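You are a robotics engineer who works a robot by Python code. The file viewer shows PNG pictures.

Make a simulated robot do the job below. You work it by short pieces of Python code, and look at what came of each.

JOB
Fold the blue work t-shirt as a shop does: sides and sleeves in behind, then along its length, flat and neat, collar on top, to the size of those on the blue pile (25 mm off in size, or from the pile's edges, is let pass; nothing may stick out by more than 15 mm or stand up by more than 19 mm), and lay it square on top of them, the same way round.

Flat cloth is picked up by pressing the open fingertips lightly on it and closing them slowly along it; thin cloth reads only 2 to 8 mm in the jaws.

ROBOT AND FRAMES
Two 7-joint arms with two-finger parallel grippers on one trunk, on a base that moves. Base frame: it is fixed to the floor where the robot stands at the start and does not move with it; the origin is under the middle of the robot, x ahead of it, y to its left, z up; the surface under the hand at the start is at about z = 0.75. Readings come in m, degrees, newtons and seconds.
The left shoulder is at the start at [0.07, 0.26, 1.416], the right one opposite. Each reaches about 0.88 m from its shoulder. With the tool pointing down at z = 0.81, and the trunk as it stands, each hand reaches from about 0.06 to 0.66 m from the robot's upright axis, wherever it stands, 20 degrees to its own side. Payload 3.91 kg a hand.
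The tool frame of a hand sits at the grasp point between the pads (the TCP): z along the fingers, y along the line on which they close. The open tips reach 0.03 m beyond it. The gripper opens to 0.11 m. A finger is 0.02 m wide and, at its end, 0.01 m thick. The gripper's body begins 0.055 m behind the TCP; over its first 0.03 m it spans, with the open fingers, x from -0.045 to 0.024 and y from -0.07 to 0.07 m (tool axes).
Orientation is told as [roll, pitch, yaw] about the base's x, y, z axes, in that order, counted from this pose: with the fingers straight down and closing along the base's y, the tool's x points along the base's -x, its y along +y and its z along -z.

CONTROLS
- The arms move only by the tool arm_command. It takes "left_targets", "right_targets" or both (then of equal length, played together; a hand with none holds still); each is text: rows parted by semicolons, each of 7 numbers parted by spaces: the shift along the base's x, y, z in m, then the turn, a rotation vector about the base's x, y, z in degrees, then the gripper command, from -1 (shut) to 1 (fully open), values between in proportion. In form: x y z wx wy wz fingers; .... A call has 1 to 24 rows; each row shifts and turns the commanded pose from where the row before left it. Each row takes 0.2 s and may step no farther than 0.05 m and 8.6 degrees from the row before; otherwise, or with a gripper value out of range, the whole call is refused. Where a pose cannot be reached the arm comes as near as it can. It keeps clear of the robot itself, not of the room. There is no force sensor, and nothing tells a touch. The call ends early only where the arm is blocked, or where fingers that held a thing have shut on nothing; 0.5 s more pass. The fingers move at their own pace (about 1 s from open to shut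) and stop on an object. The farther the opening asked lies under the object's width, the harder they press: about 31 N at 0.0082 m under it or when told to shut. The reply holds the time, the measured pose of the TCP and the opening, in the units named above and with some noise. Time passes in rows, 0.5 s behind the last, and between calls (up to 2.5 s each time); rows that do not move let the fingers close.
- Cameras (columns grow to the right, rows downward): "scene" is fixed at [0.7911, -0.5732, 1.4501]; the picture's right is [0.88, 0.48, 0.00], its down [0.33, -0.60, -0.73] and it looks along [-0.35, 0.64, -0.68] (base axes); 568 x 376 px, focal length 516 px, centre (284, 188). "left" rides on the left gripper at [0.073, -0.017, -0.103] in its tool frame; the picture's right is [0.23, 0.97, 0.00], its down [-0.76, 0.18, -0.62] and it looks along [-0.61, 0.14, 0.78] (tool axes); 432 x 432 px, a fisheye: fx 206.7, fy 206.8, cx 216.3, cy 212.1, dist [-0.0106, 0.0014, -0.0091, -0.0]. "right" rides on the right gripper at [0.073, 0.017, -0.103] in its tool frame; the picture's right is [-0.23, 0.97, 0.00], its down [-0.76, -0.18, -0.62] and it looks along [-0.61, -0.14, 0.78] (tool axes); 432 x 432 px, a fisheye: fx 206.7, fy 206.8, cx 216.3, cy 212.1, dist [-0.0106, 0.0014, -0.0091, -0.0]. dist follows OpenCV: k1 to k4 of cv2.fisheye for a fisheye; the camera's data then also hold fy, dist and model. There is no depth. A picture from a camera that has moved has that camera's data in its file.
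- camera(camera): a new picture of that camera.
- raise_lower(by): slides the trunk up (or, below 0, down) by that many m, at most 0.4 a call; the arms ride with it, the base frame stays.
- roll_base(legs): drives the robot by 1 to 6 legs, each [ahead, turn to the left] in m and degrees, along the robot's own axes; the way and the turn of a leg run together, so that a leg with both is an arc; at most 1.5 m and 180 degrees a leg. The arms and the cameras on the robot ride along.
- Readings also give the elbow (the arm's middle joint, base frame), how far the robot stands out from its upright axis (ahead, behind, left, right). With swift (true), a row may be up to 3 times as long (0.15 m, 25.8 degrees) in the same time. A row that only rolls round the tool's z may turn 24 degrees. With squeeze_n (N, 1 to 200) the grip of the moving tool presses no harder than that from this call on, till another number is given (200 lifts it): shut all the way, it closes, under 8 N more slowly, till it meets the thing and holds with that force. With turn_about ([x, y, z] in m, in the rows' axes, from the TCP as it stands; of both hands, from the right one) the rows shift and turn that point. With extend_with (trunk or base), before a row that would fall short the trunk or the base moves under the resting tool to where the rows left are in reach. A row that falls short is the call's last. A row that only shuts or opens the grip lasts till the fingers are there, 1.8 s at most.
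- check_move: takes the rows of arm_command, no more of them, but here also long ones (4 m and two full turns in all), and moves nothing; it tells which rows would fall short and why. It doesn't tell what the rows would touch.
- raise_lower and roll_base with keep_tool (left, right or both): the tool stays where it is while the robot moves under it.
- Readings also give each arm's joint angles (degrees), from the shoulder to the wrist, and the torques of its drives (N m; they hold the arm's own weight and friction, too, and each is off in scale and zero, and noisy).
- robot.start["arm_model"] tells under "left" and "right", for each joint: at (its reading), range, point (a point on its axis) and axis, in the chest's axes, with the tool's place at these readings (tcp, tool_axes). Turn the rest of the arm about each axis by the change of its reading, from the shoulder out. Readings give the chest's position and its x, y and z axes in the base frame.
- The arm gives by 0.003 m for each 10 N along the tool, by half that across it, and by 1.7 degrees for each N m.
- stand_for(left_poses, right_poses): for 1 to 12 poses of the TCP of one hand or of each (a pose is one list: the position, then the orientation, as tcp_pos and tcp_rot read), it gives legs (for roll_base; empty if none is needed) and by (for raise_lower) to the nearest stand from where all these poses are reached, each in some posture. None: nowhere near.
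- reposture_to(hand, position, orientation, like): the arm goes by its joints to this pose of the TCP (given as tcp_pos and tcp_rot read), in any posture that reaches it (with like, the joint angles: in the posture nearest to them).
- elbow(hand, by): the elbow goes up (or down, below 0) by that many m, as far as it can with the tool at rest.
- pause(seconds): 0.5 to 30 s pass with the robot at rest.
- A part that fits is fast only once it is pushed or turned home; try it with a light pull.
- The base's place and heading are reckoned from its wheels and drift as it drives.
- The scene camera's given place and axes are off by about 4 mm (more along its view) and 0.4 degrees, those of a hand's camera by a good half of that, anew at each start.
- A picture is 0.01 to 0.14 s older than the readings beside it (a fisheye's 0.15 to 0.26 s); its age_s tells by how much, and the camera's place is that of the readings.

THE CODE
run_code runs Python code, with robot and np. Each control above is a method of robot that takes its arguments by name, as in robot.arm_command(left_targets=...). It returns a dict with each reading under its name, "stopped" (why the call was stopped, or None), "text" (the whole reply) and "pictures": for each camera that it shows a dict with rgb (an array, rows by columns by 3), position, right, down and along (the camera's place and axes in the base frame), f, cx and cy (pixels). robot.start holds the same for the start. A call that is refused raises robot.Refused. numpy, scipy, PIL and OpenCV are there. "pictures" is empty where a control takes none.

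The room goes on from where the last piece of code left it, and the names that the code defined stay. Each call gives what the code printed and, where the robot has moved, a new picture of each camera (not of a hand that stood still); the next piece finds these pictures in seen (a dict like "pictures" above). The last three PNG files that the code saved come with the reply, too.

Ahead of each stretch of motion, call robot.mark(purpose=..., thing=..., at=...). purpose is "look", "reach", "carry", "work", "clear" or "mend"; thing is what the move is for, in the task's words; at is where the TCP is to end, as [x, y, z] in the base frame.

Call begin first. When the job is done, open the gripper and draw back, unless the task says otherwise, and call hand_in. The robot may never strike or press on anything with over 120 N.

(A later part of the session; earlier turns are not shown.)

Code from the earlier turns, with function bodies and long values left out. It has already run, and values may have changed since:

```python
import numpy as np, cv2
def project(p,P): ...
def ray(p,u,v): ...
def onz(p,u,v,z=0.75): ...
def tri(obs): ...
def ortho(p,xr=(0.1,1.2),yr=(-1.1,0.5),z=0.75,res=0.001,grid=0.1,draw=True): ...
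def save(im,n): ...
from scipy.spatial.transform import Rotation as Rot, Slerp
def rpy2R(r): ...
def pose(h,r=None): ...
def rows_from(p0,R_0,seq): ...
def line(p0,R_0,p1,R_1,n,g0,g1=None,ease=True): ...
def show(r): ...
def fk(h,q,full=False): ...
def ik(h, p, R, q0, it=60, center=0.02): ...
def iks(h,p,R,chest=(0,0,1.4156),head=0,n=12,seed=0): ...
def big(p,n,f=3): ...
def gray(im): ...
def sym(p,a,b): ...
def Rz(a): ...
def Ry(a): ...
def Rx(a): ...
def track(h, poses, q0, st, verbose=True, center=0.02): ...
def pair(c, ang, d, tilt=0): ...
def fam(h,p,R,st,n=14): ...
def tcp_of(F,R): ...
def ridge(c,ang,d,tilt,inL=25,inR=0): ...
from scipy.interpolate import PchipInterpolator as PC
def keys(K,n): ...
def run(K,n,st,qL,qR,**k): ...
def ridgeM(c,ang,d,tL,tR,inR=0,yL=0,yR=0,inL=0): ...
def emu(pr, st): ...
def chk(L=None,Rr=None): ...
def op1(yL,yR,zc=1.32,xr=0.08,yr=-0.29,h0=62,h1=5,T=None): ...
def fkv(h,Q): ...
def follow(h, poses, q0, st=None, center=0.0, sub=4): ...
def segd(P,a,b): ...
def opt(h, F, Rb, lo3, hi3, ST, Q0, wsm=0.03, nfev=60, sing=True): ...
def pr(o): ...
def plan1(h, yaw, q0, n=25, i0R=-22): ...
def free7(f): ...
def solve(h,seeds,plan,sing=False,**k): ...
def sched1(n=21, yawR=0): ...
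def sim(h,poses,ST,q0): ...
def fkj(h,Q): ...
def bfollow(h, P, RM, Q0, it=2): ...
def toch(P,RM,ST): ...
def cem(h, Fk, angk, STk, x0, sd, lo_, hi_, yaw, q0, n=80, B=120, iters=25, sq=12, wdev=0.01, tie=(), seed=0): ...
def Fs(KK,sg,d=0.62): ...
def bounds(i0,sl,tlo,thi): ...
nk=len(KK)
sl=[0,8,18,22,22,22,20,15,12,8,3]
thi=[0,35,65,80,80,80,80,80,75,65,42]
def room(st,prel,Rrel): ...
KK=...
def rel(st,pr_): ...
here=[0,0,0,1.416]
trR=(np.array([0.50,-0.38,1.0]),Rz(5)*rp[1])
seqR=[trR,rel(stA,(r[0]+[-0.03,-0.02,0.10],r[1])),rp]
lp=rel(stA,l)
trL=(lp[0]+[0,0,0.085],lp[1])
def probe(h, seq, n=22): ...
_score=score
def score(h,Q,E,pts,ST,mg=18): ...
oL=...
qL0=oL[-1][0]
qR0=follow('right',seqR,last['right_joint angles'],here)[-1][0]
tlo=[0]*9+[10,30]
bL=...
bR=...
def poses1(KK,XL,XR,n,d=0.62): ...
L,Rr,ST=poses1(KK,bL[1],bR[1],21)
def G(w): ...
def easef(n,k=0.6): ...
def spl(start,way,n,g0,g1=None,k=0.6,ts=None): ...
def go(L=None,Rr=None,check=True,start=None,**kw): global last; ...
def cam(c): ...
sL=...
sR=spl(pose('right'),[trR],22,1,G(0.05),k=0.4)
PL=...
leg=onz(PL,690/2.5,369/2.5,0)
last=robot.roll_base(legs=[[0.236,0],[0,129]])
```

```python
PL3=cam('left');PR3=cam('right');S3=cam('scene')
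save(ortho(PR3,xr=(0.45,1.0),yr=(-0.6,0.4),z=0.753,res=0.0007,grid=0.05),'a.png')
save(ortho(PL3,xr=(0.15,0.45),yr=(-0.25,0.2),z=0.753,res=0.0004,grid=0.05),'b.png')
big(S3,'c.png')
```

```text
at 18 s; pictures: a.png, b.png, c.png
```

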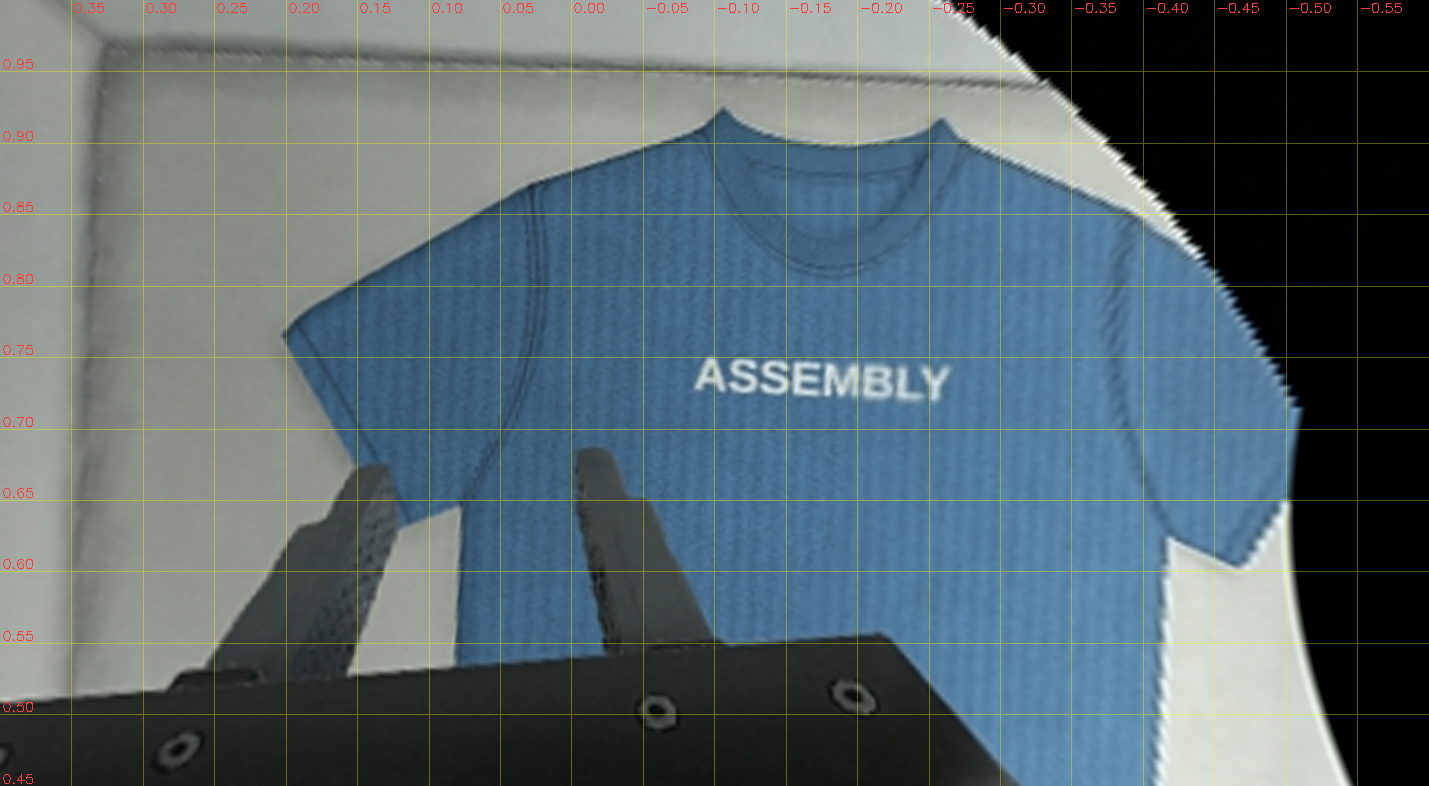

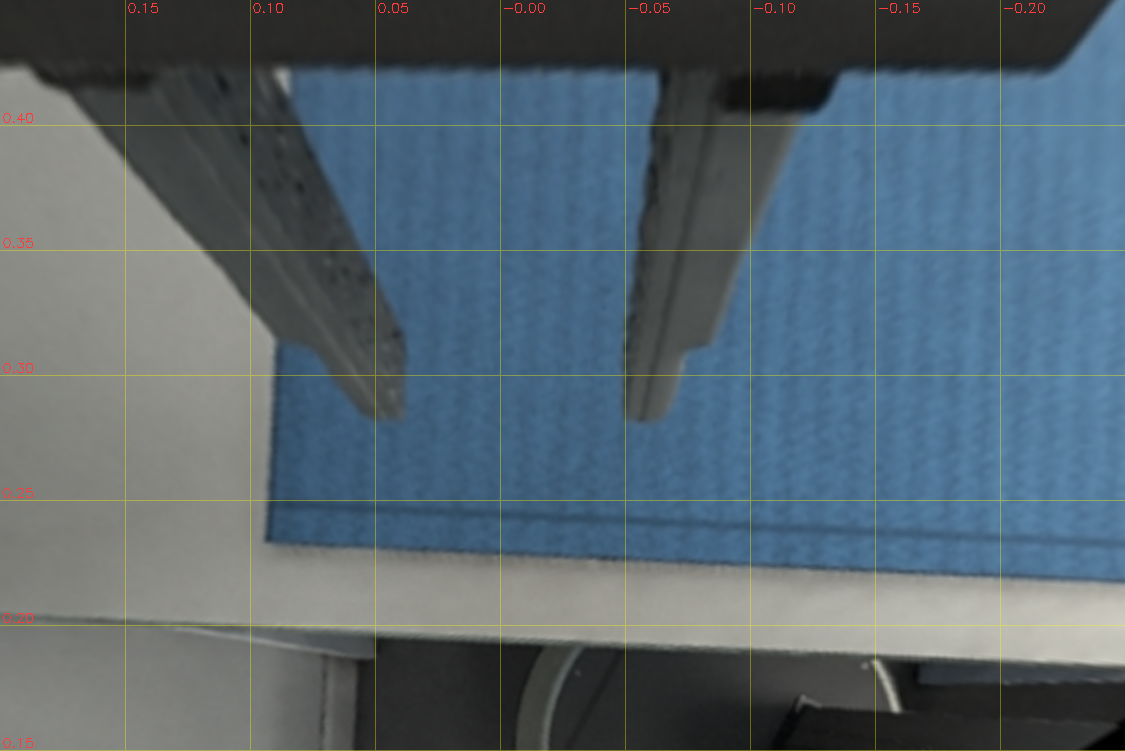

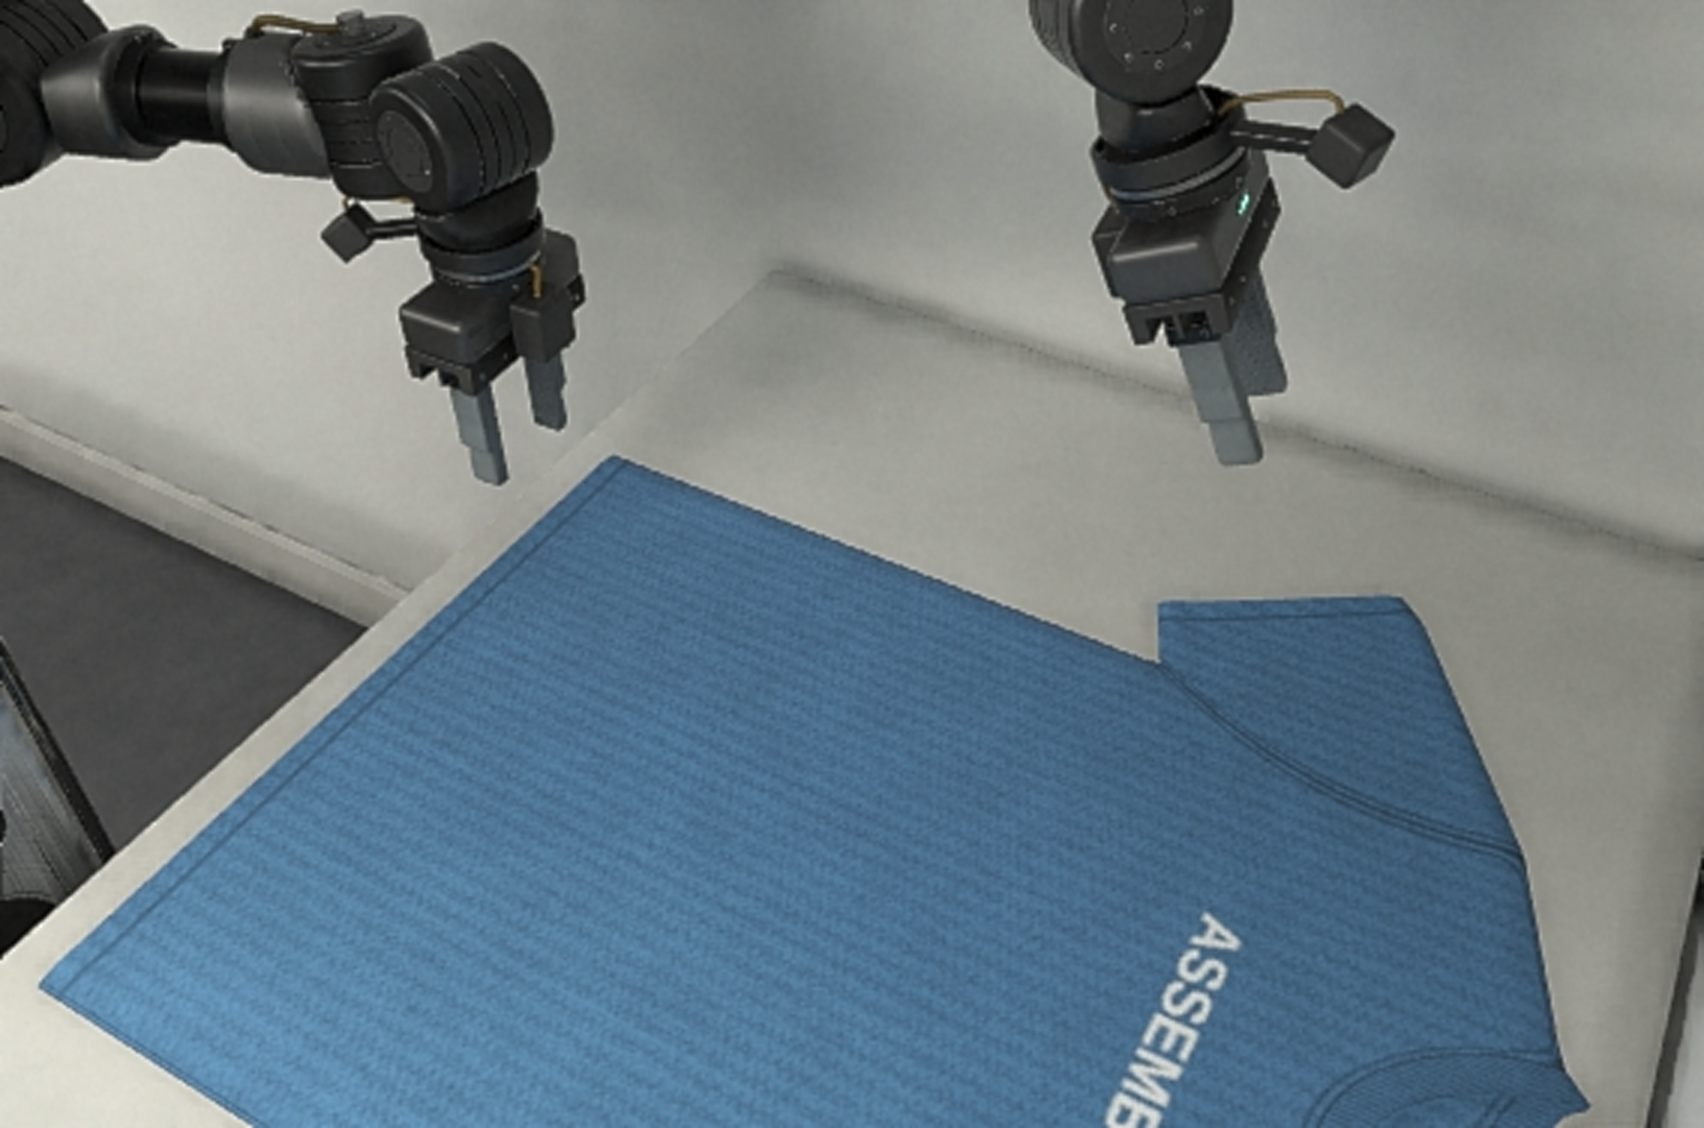

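```python
a0=-2.4
FL=np.array([0.2504,-0.018,0.753]);FR=np.array([0.872,-0.044,0.753])
RL=Rz(a0);RR=Rz(a0)*Ry(-24)*Rz(180)
g=G(0.05)
sL=spl(pose('left'),[(tcp_of(FL+[0,0,0.025],RL),RL)],12,g)
sR=spl(pose('right'),[(tcp_of(FR+[-0.04,0.01,0.10],RR),RR),(tcp_of(FR+[0,0,0.028],RR),RR)],12,g)
robot.mark(purpose='reach',thing='the blue t-shirt, hem and shoulder on one fold line',at=tcp_of(FR,RR).round(3).tolist())
go(sL,sR)
PL4=cam('left');PR4=cam('right')
def zmatch(A,B,xr,yr,zs,res=0.0005,mask=None,s1=1.0,s2=8):
    out=[]
    for z in zs:
        a=gray(ortho(A,xr,yr,z,res,draw=False));b=gray(ortho(B,xr,yr,z,res,draw=False))
        f=lambda a:cv2.GaussianBlur(a,(0,0),s1)-cv2.GaussianBlur(a,(0,0),s2)
        out.append(float(np.corrcoef(f(a).ravel(),f(b).ravel())[0,1]))
    return [(round(float(z),4),round(c,2)) for z,c in zip(zs,out)]
zs=np.arange(0.744,0.764,0.001)
print(zmatch(PL3,PL4,(0.215,0.255),(0.03,0.105),zs))
print(zmatch(PL3,PL4,(0.21,0.25),(-0.14,-0.06),zs))
print(zmatch(PR3,PR4,(0.88,0.93),(-0.14,-0.085),zs,s1=2))
save(np.hstack([ortho(PL4,(0.18,0.33),(-0.12,0.12),0.753,0.0003,0.02),ortho(PR4,(0.80,0.95),(-0.16,0.08),0.753,0.0003,0.02)]),'a.png')
```

```text
stopped None
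  clock 21.1
  left_tcp_pos [0.2509, -0.0178, 0.8076]
  left_tcp_rot [-0.2, 0.1, -2.5]
  left_opening 0.0512
  left_elbow [-0.05, -0.023, 1.04]
  left_joint angles [2.6, -2.1, -53.9, 84.6, -27.3, -87.8, 17.1]
  right_tcp_pos [0.8595, -0.0434, 0.8086]
  right_tcp_rot [-0.2, 23.9, 177.7]
  right_opening 0.0502
  right_elbow [0.667, -0.16, 1.236]
  right_joint angles [57.8, 38.6, -121.7, 43.0, -31.4, -9.5, -6.1]
  chest position [0.0945, -0.2205, 1.4162]
  robot x, y, heading [0.0937, -0.2195, 61.5]
  stands out [0.57, 0.28, 0.33, 0.64]
   left off by mm [ 0.5  0.2 -0.4] deg 0.2
   right off by mm [-0.3  0.1  0.2] deg 0.3
[(0.744, 0.36), (0.745, 0.4), (0.746, 0.45), (0.747, 0.5), (0.748, 0.55), (0.749, 0.6), (0.75, 0.64), (0.751, 0.68), (0.752, 0.71), (0.753, 0.73), (0.754, 0.74), (0.755, 0.74), (0.756, 0.73), (0.757, 0.72), (0.758, 0.69), (0.759, 0.66), (0.76, 0.62), (0.761, 0.58), (0.762, 0.54), (0.763, 0.5), (0.764, 0.46)]
[(0.744, 0.38), (0.745, 0.42), (0.746, 0.45), (0.747, 0.49), (0.748, 0.53), (0.749, 0.56), (0.75, 0.6), (0.751, 0.64), (0.752, 0.68), (0.753, 0.72), (0.754, 0.75), (0.755, 0.78), (0.756, 0.81), (0.757, 0.84), (0.758, 0.86), (0.759, 0.89), (0.76, 0.91), (0.761, 0.92), (0.762, 0.93), (0.763, 0.94), (0.764, 0.94)]
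[(0.744, 0.73), (0.745, 0.8), (0.746, 0.85), (0.747, 0.87), (0.748, 0.86), (0.749, 0.83), (0.75, 0.77), (0.751, 0.7), (0.752, 0.61), (0.753, 0.52), (0.754, 0.42), (0.755, 0.32), (0.756, 0.23), (0.757, 0.15), (0.758, 0.08), (0.759, 0.02), (0.76, -0.02), (0.761, -0.06), (0.762, -0.09), (0.763, -0.11), (0.764, -0.13)]
Traceback (most recent call last):
  File "code25", line 22, in <module>
    save(np.hstack([ortho(PL4,(0.18,0.33),(-0.12,0.12),0.753,0.0003,0.02),ortho(PR4,(0.80,0.95),(-0.16,0.08),0.753,0.0003,0.02)]),'a.png')
         ~~~~~~~~~^^^^^^^^^^^^^^^^^^^^^^^^^^^^^^^^^^^^^^^^^^^^^^^^^^^^^^^^^^^^^^^^^^^^^^^^^^^^^^^^^^^^^^^^^^^^^^^^^^^^^^^^^^^^^^^
ValueError: all the input array dimensions except for the concatenation axis must match exactly, but along dimension 0, the array at index 0 has size 501 and the array at index 1 has size 500
at 21 s; pictures: scene, right, left
```

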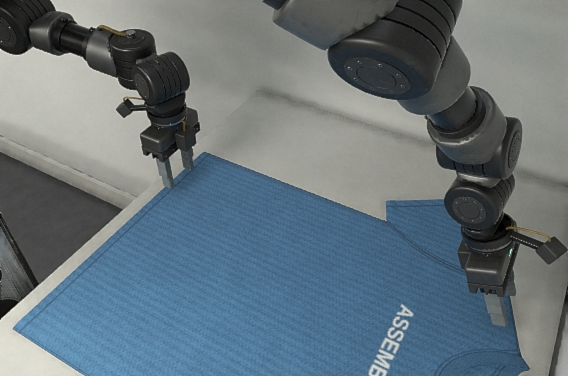

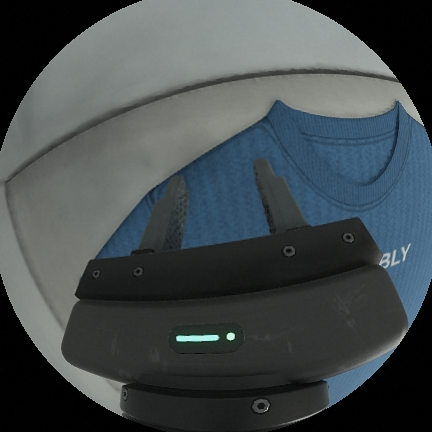

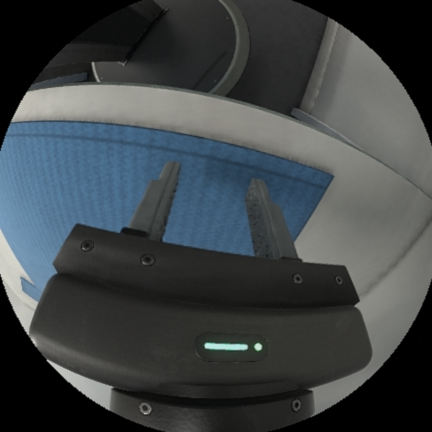

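```python
def hs(*ims):
    h=min(i.shape[0] for i in ims);return np.hstack([i[:h] for i in ims])
save(hs(ortho(PL4,(0.18,0.33),(-0.12,0.12),0.753,0.0003,0.02),ortho(PR4,(0.80,0.95),(-0.16,0.08),0.753,0.0003,0.02)),'a.png')
def fz(h,r,r0):
    q=np.array(r[h+'_joint angles'])[None];t,Rt,pts,axs=fkj(h,q);J=np.cross(axs[0],t[0]-pts[0])
    d=np.array(r[h+'_joint torques'])-np.array(r0[h+'_joint torques'])
    return -float(J[:,2]@d/(J[:,2]@J[:,2])),d.round(1)
def step(dl,dr,gl,gr,n=1):
    global last
    a={}
    if dl is not None: a['left_targets']='; '.join([f'{dl[0]/n:.5f} {dl[1]/n:.5f} {dl[2]/n:.5f} 0 0 0 {gl:.3f}']*n)
    if dr is not None: a['right_targets']='; '.join([f'{dr[0]/n:.5f} {dr[1]/n:.5f} {dr[2]/n:.5f} 0 0 0 {gr:.3f}']*n)
    last=robot.arm_command(**a);return last
r_h=last
step([0,0,-0.021],[0,0,-0.021],g,g,4);r0=last
print(last['left_tcp_pos'],last['right_tcp_pos'],fz('left',last,r_h),fz('right',last,r_h))
for i in range(2):
    step([0,0,-0.003],[0,0,-0.003],g,g)
    print(last['left_tcp_pos'],last['right_tcp_pos'],fz('left',last,r0),fz('right',last,r0))
```

```text
[0.2505, -0.0179, 0.7874] [0.8597, -0.0432, 0.7877] (0.5716075305557387, array([-0.1,  0.6, -0.1,  0.2, -0.1, -0.1,  0. ])) (-0.1616219852074604, array([-0.2, -0.4, -0.9, -1.4, -0.1,  0.1, -0.1]))
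[0.2505, -0.0182, 0.7839] [0.8599, -0.0434, 0.7844] (0.46424418614645024, array([-0.1, -0.3,  0.1, -0.6,  0.1,  0. , -0. ])) (-1.8898131224658805, array([ 1.2,  0.6, -0.1,  0.8,  0.1, -0. ,  0. ]))
[0.2505, -0.0183, 0.7828] [0.8594, -0.0437, 0.7835] (4.080539809338585, array([-0.5,  0.5, -0.4, -2. ,  0.1,  0.2,  0. ])) (3.4030891742594704, array([-1.7,  0.2,  0. ,  1.2,  0.1,  0.2,  0.1]))
at 24 s; pictures: scene, right, left, a.png
```

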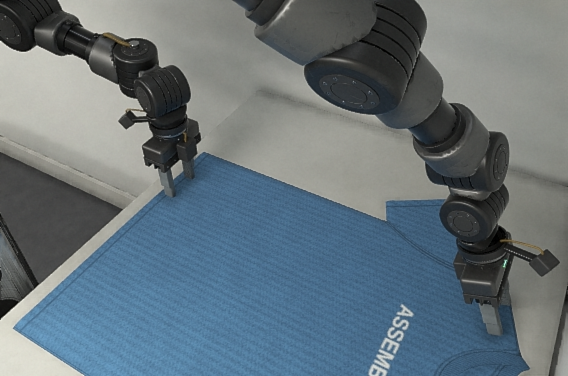

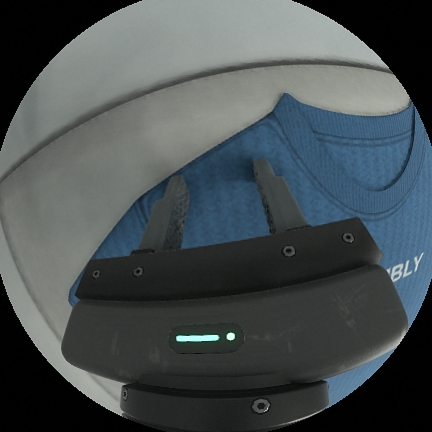

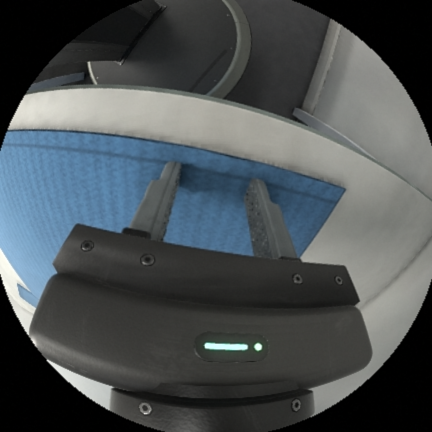

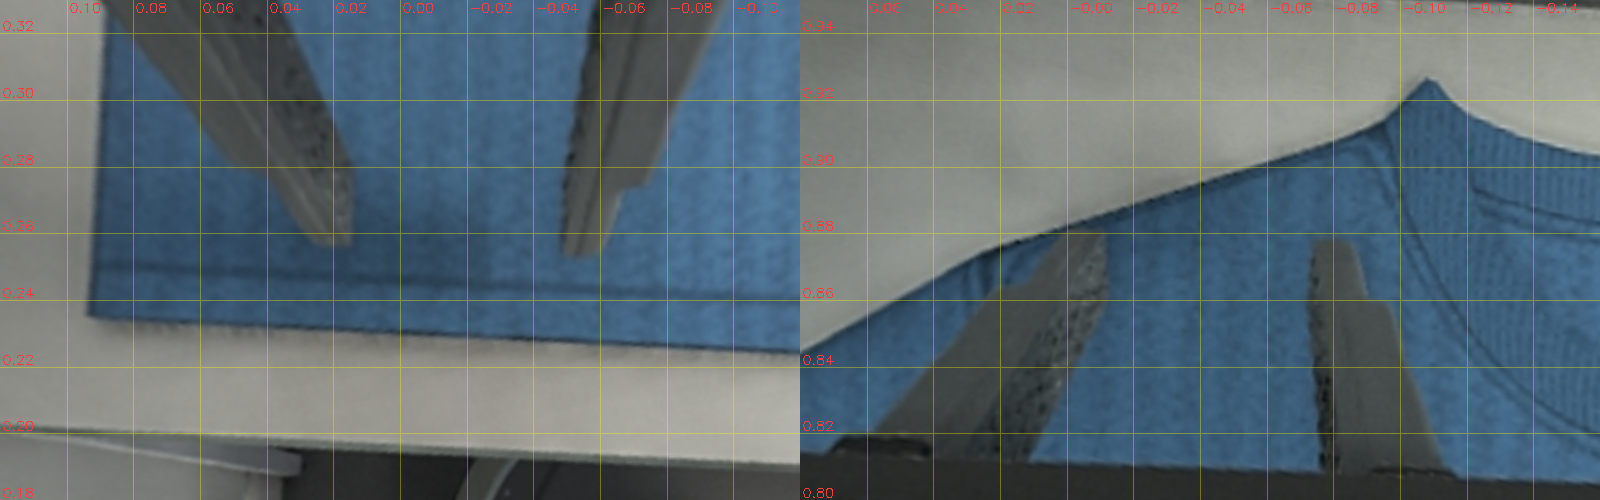

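```python
robot.mark(purpose='work',thing='pinch the blue t-shirt on the fold line',at=[0.25,-0.018,0.783])
def closerows(w0,dz=0.0,stepw=0.0045):
    ws=list(np.arange(w0-stepw,0.0125,-stepw))
    rows=[f'0 0 {dz if i==0 else 0:.4f} 0 0 0 {G(w):.3f}' for i,w in enumerate(ws)]+['0 0 0 0 0 0 -1']*2
    return '; '.join(rows)
last=robot.arm_command(left_targets=closerows(0.05,-0.0005),right_targets=closerows(0.05,-0.0005));show(last)
print(fz('left',last,r0),fz('right',last,r0))
def crop(p,box,f): return cv2.resize(p['rgb'][box[1]:box[3],box[0]:box[2]],None,fx=f,fy=f,interpolation=cv2.INTER_CUBIC)
a,b,c=cam('left'),cam('right'),cam('scene')
save(hs(crop(a,(110,100,350,280),3),crop(b,(100,80,340,260),3)),'a.png');big(c,'c.png')
```

```text
stopped None
  clock 32.9
  left_tcp_pos [0.2508, -0.0183, 0.783]
  left_tcp_rot [-0.1, -0.5, -2.4]
  left_opening 0.0053
  left_elbow [-0.048, -0.011, 1.041]
  left_joint angles [4.7, -1.4, -57.5, 79.4, -25.1, -82.0, 18.3]
  right_tcp_pos [0.8601, -0.0436, 0.7833]
  right_tcp_rot [0.1, 24.0, 177.6]
  right_opening 0.0056
  right_elbow [0.636, -0.145, 1.2]
  right_joint angles [52.4, 32.5, -121.4, 29.2, -29.6, -3.0, -7.6]
  chest position [0.0932, -0.2214, 1.4162]
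  robot x, y, heading [0.0937, -0.2195, 61.5]
  stands out [0.57, 0.28, 0.33, 0.64]
(5.185837489755485, array([-0.4,  1.4,  0.5, -2.1,  0.1,  0.1,  0. ])) (4.1439317741915636, array([-2. , -0.5, -0.5,  0.9,  0.1,  0.3,  0. ]))
at 33 s; pictures: scene, right, left, a.png, c.png
```

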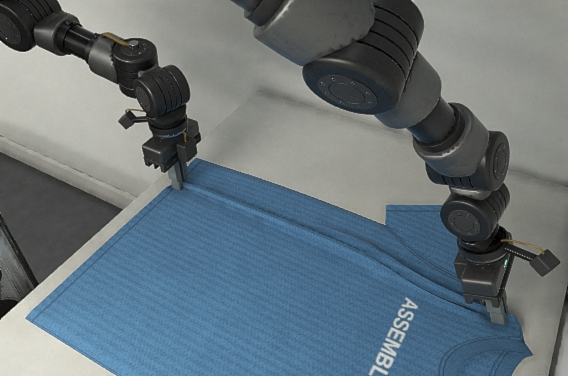

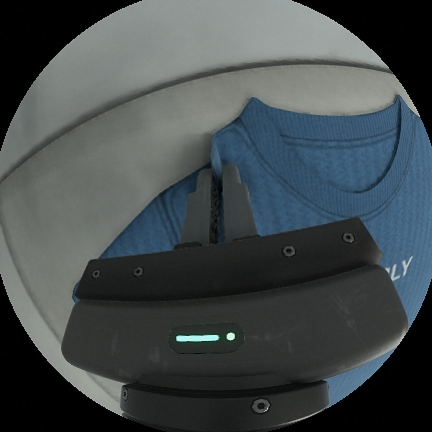

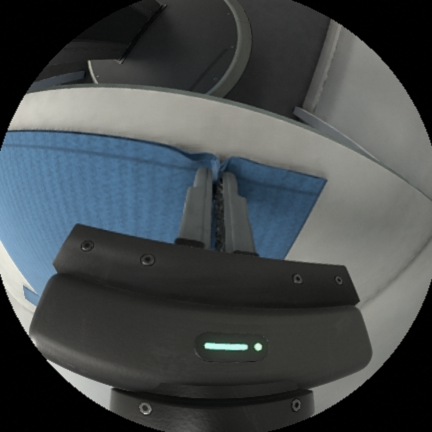

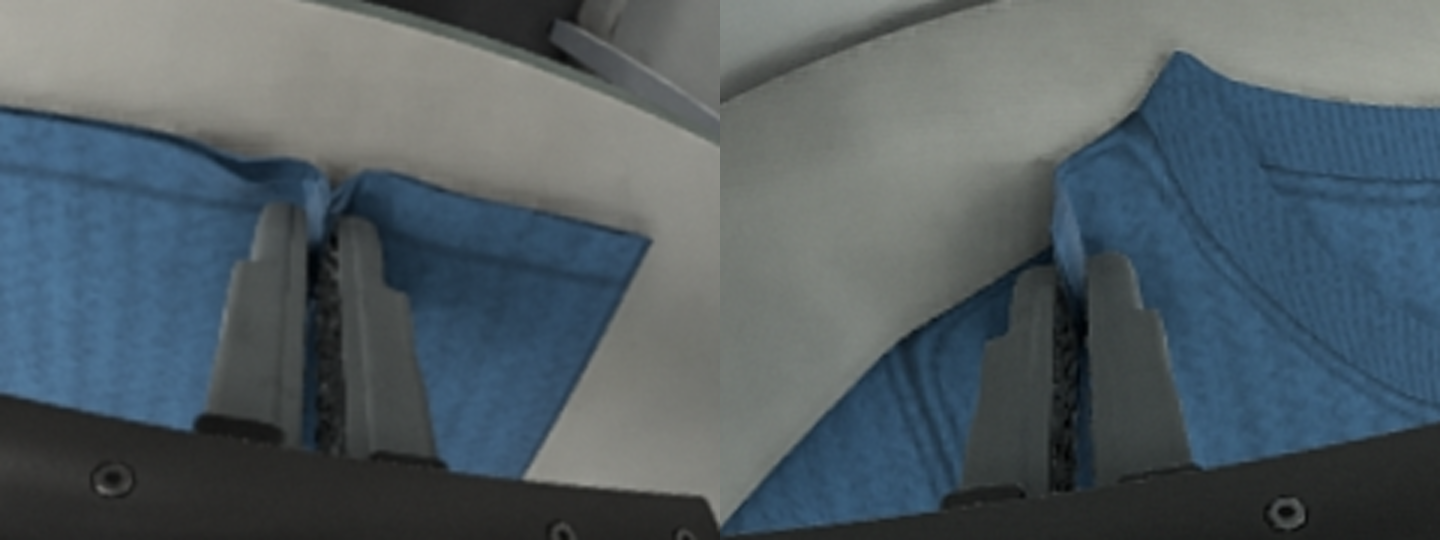

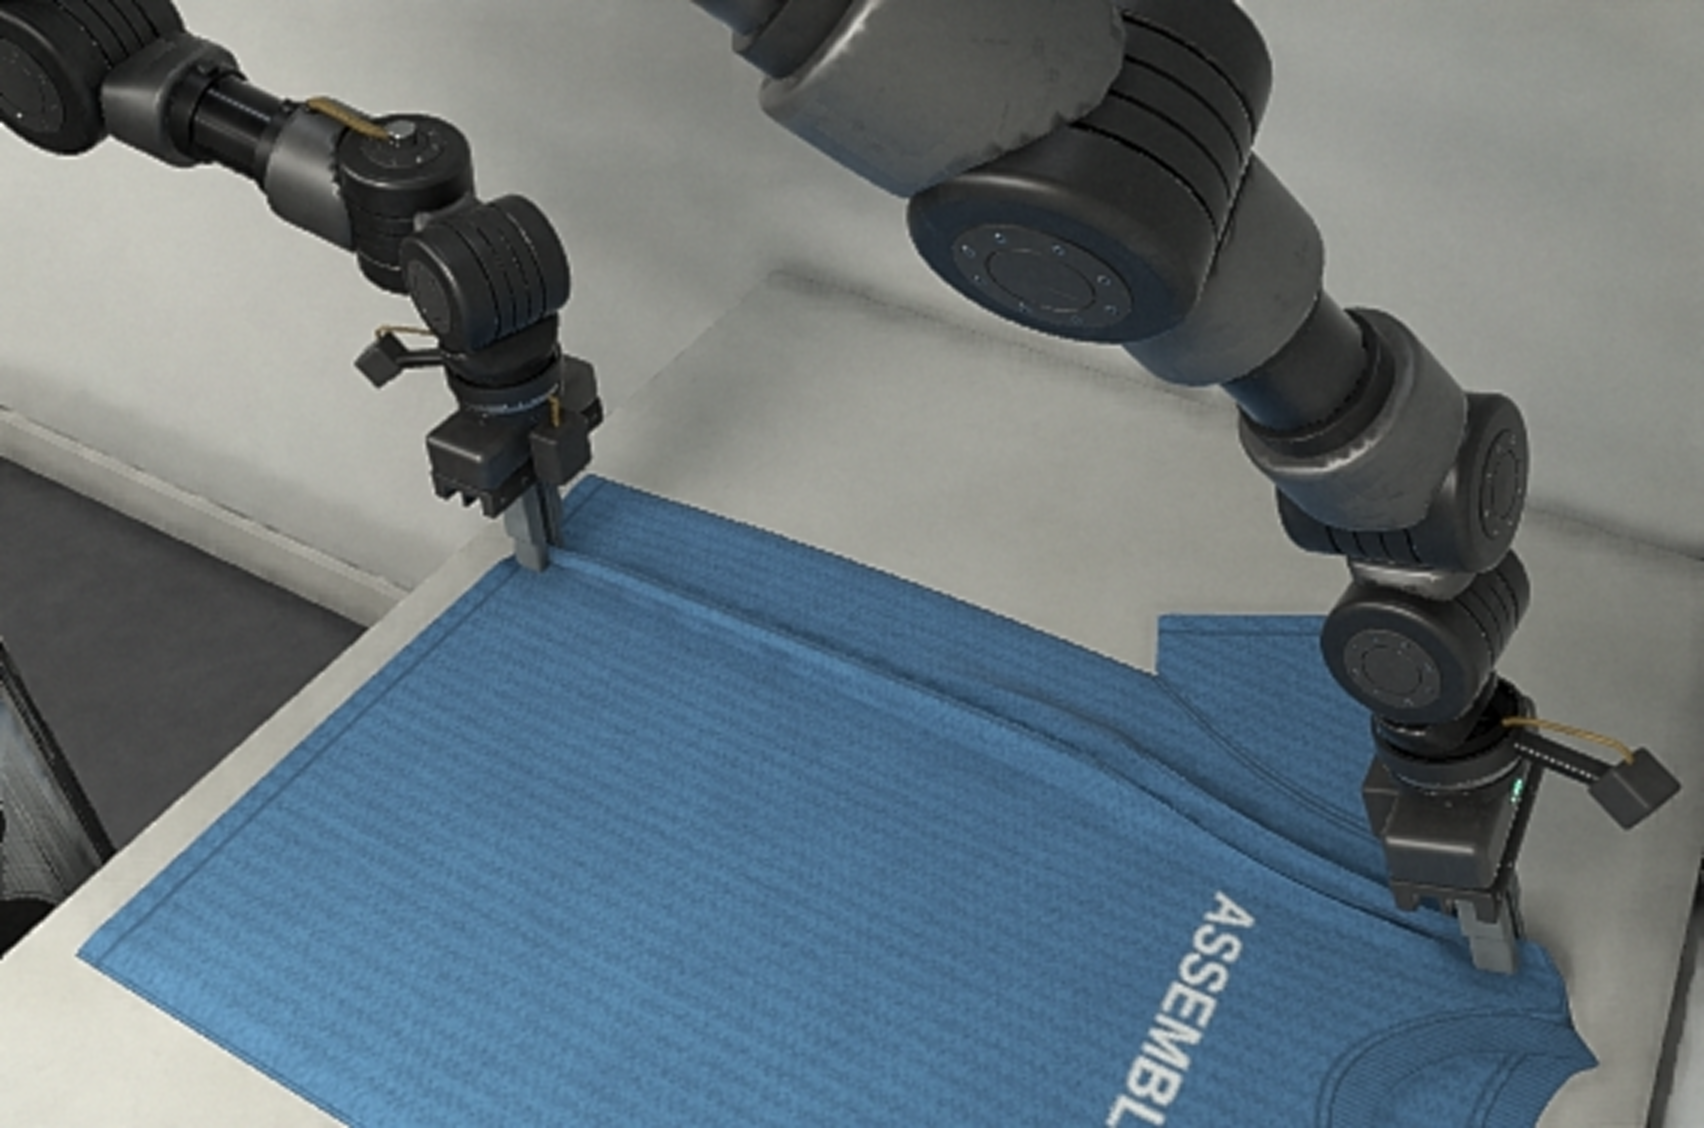

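```python
def Fof(h,r=None):
    p,R=pose(h,r);return p+0.03*R.apply([0,0,-1])
fl,fr=Fof('left'),Fof('right');d0=np.linalg.norm(fr-fl);c0=(fl+fr)/2;print(d0,c0)
def rows1(Kx,n,k=0.5,ts=None):
    Kx=np.array(Kx,float);ts=np.arange(len(Kx)) if ts is None else np.array(ts,float)
    K=PC(ts,Kx)(easef(n,k)*ts[-1]);P=[ridgeM(r[:3],r[3],r[4],r[5],r[7],r[8],0,180,r[6]) for r in K]
    return [(p[0][0],p[0][1],-1) for p in P],[(p[1][0],p[1][1],-1) for p in P]
# c(3), ang, d, tiltL, inL, tiltR, inR
KA=[[*c0,a0,d0,0,0,0,24],[0.57,-0.05,0.88,-11,d0+0.003,16,7,5,19],[0.612,-0.06,1.04,-33,d0+0.003,41,12,24,19],[0.675,-0.10,1.21,-57,d0+0.003,60,4,51,16]]
sL,sR=rows1(KA,24)
robot.mark(purpose='work',thing='lift the blue t-shirt by its fold line to turn it face down',at=sR[-1][0].round(3).tolist())
go(sL,sR)
a,b,c=cam('left'),cam('right'),cam('scene')
save(hs(crop(a,(0,0,432,432),2),crop(b,(0,0,432,432),2)),'a.png');big(c,'c.png',2)
```

```text
0.6217720526226356 [ 0.56167428 -0.03126328  0.75444743]
stopped None
  clock 38.2
  left_tcp_pos [0.482, 0.1495, 1.2228]
  left_tcp_rot [60.2, -1.9, -60.1]
  left_opening 0.005
  left_elbow [0.098, 0.18, 1.176]
  left_joint angles [47.3, -7.2, -57.6, 105.8, -37.9, -82.2, -12.0]
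  right_tcp_pos [0.8217, -0.3671, 1.2257]
  right_tcp_rot [-52.2, 10.0, 110.7]
  right_opening 0.005
  right_elbow [0.504, -0.632, 1.411]
  right_joint angles [90.7, 133.5, -95.1, 131.0, -42.6, -37.5, 16.7]
  chest position [0.0945, -0.2211, 1.4161]
  robot x, y, heading [0.0937, -0.2195, 61.5]
  stands out [0.54, 0.28, 0.32, 0.74]
   left off by mm [ 0.  -0.1 -2.2] deg 0.4
   right off by mm [-0.1  0.2 -2.4] deg 0.3
at 38 s; pictures: scene, right, left, a.png, c.png
```

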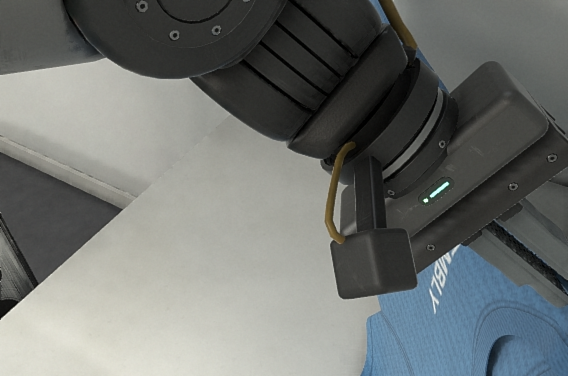

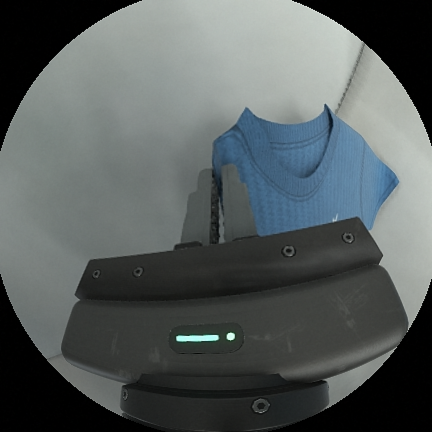

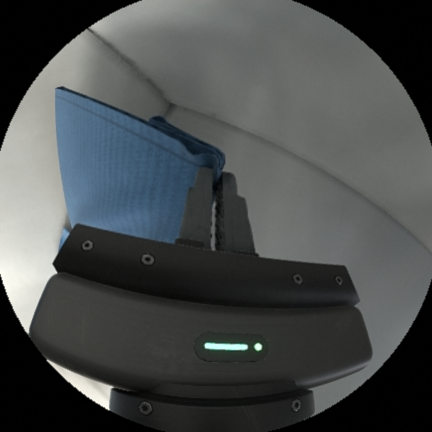

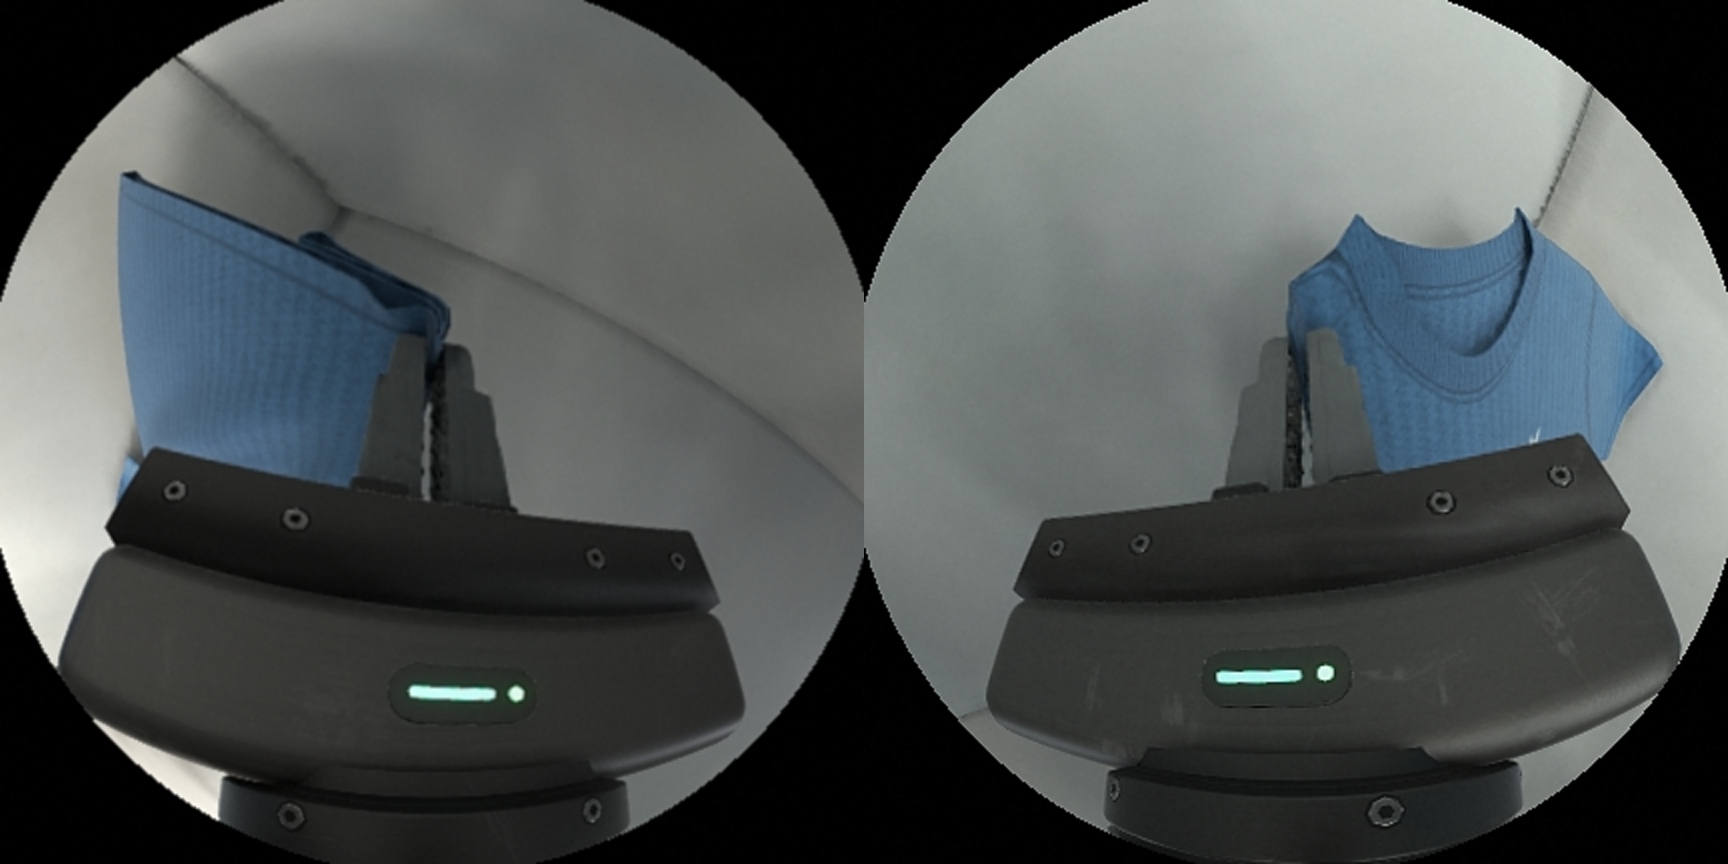

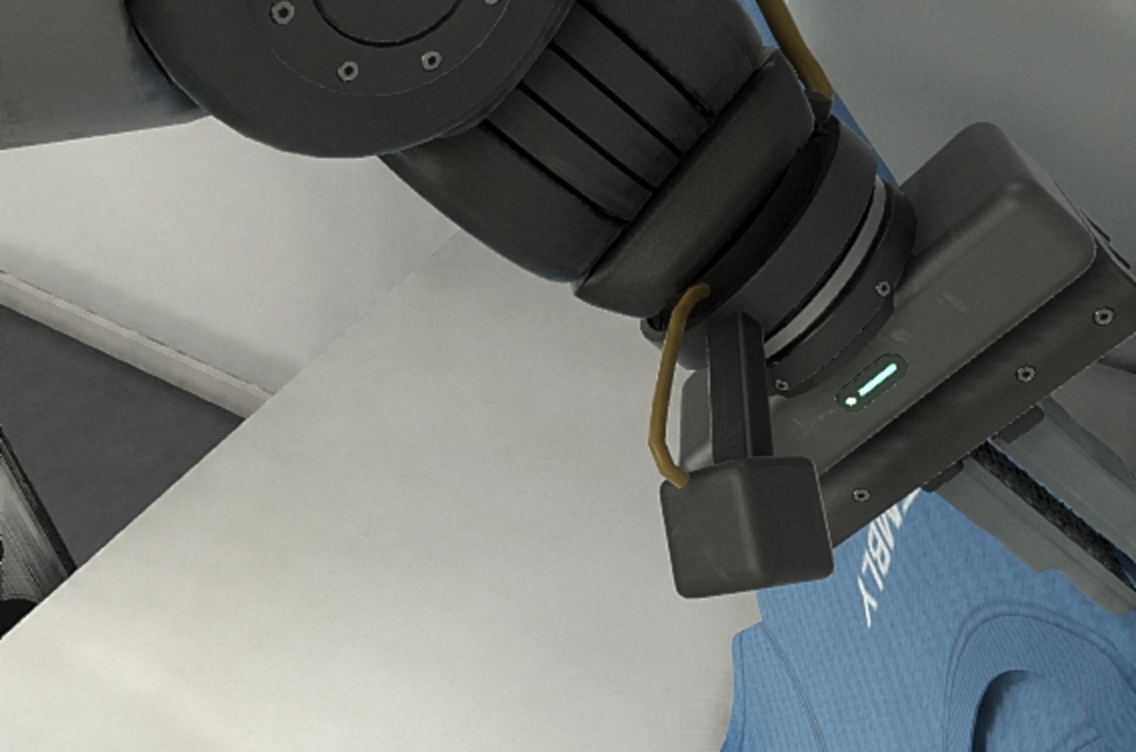

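```python
robot.mark(purpose='carry',thing='the blue t-shirt',at=pose('right')[0].round(3).tolist())
last=robot.roll_base(legs=[[-0.15,-55]],keep_tool='both');show(last);print(last['text'][:300])
print(np.linalg.norm(Fof('right')-Fof('left')),Fof('left'),Fof('right'))
```

```text
stopped None
  clock 46.9
  left_tcp_pos [0.4867, 0.147, 1.2221]
  left_tcp_rot [60.1, -1.7, -60.5]
  left_opening 0.005
  left_elbow [0.151, 0.084, 1.082]
  left_joint angles [18.9, 15.0, 10.3, 129.5, -30.1, -92.0, -45.1]
  right_tcp_pos [0.8226, -0.3715, 1.2259]
  right_tcp_rot [-52.2, 9.8, 109.9]
  right_opening 0.005
  right_elbow [0.451, -0.593, 1.401]
  right_joint angles [87.5, 17.0, -89.9, 56.6, -39.8, -27.2, 8.2]
  chest position [-0.0237, -0.3009, 1.4164]
  robot x, y, heading [-0.0208, -0.3033, 6.1]
  stands out [0.87, 0.28, 0.44, 0.41]
clock: 46.9
left_tcp_pos: [0.4867, 0.147, 1.2221]
left_tcp_rot: [60.1, -1.7, -60.5]
left_opening: 0.005
left_joint angles: [18.9, 15.0, 10.3, 129.5, -30.1, -92.0, -45.1]
left_joint torques: [9.15, 6.3, 1.82, 6.07, 1.03, 0.71, -0.01]
left_elbow: [0.151, 0.084, 1.082]
right_tcp_pos: [0.8226, -0.3715, 
0.6242000684311544 [0.50955372 0.15942028 1.20715195] [ 0.84595448 -0.36637422  1.2077811 ]
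at 47 s; pictures: scene, right, left
```

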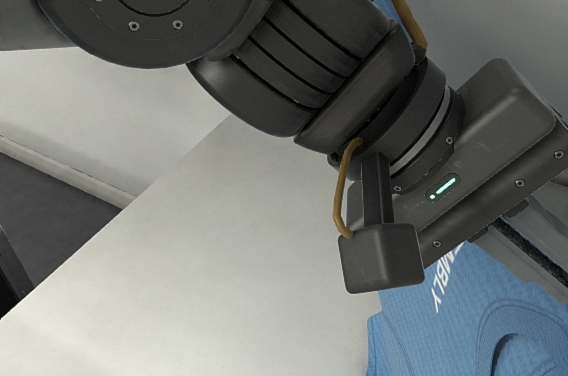

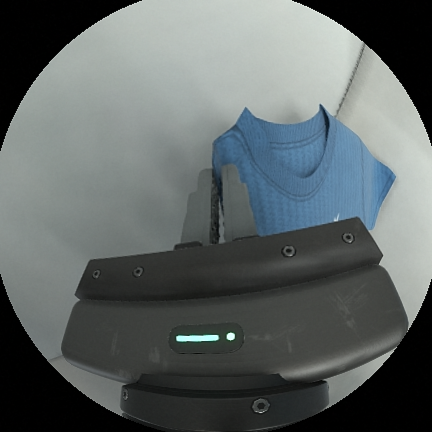

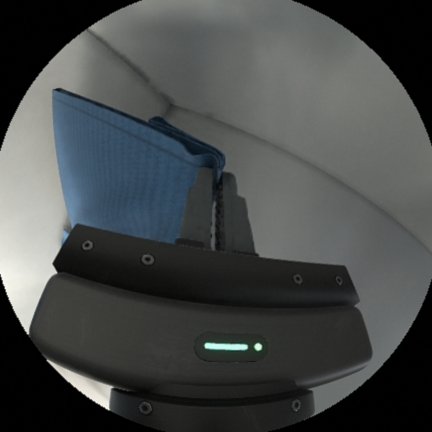

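```python
fl,fr=Fof('left'),Fof('right');d1=np.linalg.norm(fr-fl);c1=(fl+fr)/2;a1=np.degrees(np.arctan2(*(fr-fl)[[1,0]]))
aF=-92
KB=[[*c1,a1,d1,60,4,51,16],[0.745,-0.135,1.275,-77,0.625,69,-1,68,13],[0.805,-0.16,1.282,aF,0.625,72,-3,74,15]]
sL,sR=rows1(KB,14)
KC=[[0.805,-0.16,1.282,aF,0.625,72,-3,74,15],[0.58,-0.155,1.10,aF,0.625,66,-3,64,13],[0.40,-0.15,0.92,aF,0.625,52,-2,44,17],[0.285,-0.147,0.763,aF,0.625,38,0,33,22]]
l2,r2=rows1(KC,10)
stB=[last['chest position'][0],last['chest position'][1],last['robot x, y, heading'][2],1.416]
print(chk([x[:2] for x in sL+l2],[x[:2] for x in sR+r2])['text'])
sim('left',[x[:2] for x in (sL+l2)[::2]],stB,last['left_joint angles']);sim('right',[x[:2] for x in (sR+r2)[::2]],stB,last['right_joint angles'])
robot.mark(purpose='carry',thing='the blue t-shirt',at=sR[-1][0].round(3).tolist())
go(sL,sR)
a,b,c=cam('left'),cam('right'),cam('scene')
save(hs(crop(a,(0,0,432,432),2),crop(b,(0,0,432,432),2)),'a.png');big(c,'c.png',2)
```

```text
every row is in reach
l [0.5  0.15 1.23] 6 [ 21  14  12 128 -29 -90 -49] err 0 margin 16 el [0.16 0.08 1.08] rel [ 0.23  0.36 -0.33]
l [0.54 0.16 1.25] 6 [ 26  14  12 121 -30 -85 -53] err 0 margin 23 el [0.19 0.08 1.1 ] rel [ 0.26  0.36 -0.32]
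l [0.59 0.16 1.27] 6 [ 32  15  10 112 -30 -77 -55] err 0 margin 32 el [0.22 0.09 1.12] rel [ 0.29  0.36 -0.29]
l [0.65 0.16 1.29] 6 [ 38  17   7 100 -29 -68 -57] err 0 margin 40 el [0.25 0.11 1.15] rel [ 0.32  0.38 -0.27]
l [0.7  0.16 1.29] 6 [ 44  18   3  88 -28 -58 -60] err 0 margin 41 el [0.27 0.11 1.18] rel [ 0.34  0.38 -0.24]
l [0.74 0.16 1.29] 6 [ 49  17   1  76 -27 -50 -64] err 0 margin 40 el [0.3  0.11 1.2 ] rel [ 0.36  0.37 -0.21]
l [0.78 0.15 1.29] 6 [ 55  17   0  65 -27 -43 -67] err 0 margin 40 el [0.32 0.11 1.23] rel [ 0.38  0.37 -0.18]
l [0.74 0.15 1.26] 6 [ 47  18   3  74 -31 -44 -65] err 0 margin 41 el [0.29 0.11 1.19] rel [ 0.35  0.38 -0.22]
l [0.61 0.16 1.15] 6 [ 22  20  11  98 -39 -45 -56] err 0 margin 43 el [0.17 0.12 1.1 ] rel [ 0.23  0.4  -0.32]
l [0.47 0.16 1.02] 6 [ -3  20  18 108 -39 -38 -58] err 0 margin 36 el [0.02 0.1  1.06] rel [ 0.08  0.4  -0.35]
l [0.36 0.16 0.9 ] 6 [-17  18  20 102 -36 -31 -66] err 0 margin 41 el [-0.07  0.09  1.07] rel [-0.01  0.39 -0.35]
l [0.29 0.17 0.81] 6 [-21  18  19  91 -33 -26 -73] err 0 margin 41 el [-0.09  0.08  1.07] rel [-0.03  0.39 -0.34]
r [ 0.82 -0.38  1.23] 6 [ 88  19 -90  60 -39 -30  10] err 0 margin 42 el [ 0.45 -0.6   1.4 ] rel [ 0.44 -0.35 -0.02]
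r [ 0.81 -0.4   1.25] 6 [ 88  24 -89  69 -37 -37  14] err 0 margin 47 el [ 0.44 -0.64  1.4 ] rel [ 0.43 -0.38 -0.01]
r [ 0.8  -0.42  1.27] 6 [ 88  28 -88  77 -36 -46  19] err 0 margin 48 el [ 0.44 -0.66  1.4 ] rel [ 0.42 -0.41 -0.01]
r [ 0.79 -0.44  1.29] 6 [ 87  29 -88  82 -35 -55  23] err 0 margin 49 el [ 0.43 -0.67  1.4 ] rel [ 0.41 -0.42 -0.02]
r [ 0.78 -0.45  1.29] 6 [ 86  30 -87  85 -37 -64  27] err 0 margin 47 el [ 0.43 -0.67  1.39] rel [ 0.41 -0.42 -0.02]
r [ 0.77 -0.46  1.29] 6 [ 84  29 -85  85 -40 -71  30] err 0 margin 44 el [ 0.43 -0.67  1.38] rel [ 0.42 -0.41 -0.03]
r [ 0.77 -0.46  1.29] 6 [ 82  27 -81  84 -43 -76  32] err 0 margin 39 el [ 0.43 -0.66  1.37] rel [ 0.42 -0.41 -0.04]
r [ 0.72 -0.46  1.26] 6 [ 73  29 -72  94 -51 -86  35] err 0 margin 29 el [ 0.42 -0.67  1.32] rel [ 0.4  -0.42 -0.09]
r [ 0.59 -0.46  1.15] 6 [  48   30  -59  115  -51 -103   29] err 0 margin 12 el [ 0.35 -0.69  1.2 ] rel [ 0.33 -0.43 -0.22]
r [ 0.45 -0.46  1.03] 6 [  30   29  -65  121  -47 -113   33] err 0 margin 2 el [ 0.27 -0.69  1.12] rel [ 0.25 -0.42 -0.29]
r [ 0.34 -0.45  0.9 ] 6 [  20   26  -75  111  -47 -112   43] err 0 margin 3 el [ 0.22 -0.68  1.09] rel [ 0.2  -0.4  -0.33]
r [ 0.28 -0.45  0.81] 6 [  20   21  -86   96  -48 -105   56] err 0 margin 10 el [ 0.21 -0.64  1.07] rel [ 0.19 -0.37 -0.34]
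stopped None
  clock 51.4
  left_tcp_pos [0.7869, 0.1511, 1.2916]
  left_tcp_rot [72.0, 1.0, -89.3]
  left_opening 0.005
  left_elbow [0.323, 0.107, 1.244]
  left_joint angles [56.8, 16.7, -1.8, 60.4, -27.4, -40.1, -67.8]
  right_tcp_pos [0.7668, -0.4641, 1.2899]
  right_tcp_rot [-74.5, 3.8, 73.6]
  right_opening 0.005
  right_elbow [0.435, -0.659, 1.365]
  right_joint angles [80.5, 27.1, -78.4, 84.3, -42.2, -79.0, 29.9]
  chest position [-0.0238, -0.3018, 1.4169]
  robot x, y, heading [-0.0209, -0.3033, 6.2]
  stands out [0.89, 0.28, 0.47, 0.48]
   left off by mm [-0.5 -0.6  0.3] deg 0.2
   right off by mm [ 0.3 -0.5 -0.1] deg 0.3
at 52 s; pictures: scene, right, left, a.png, c.png
```

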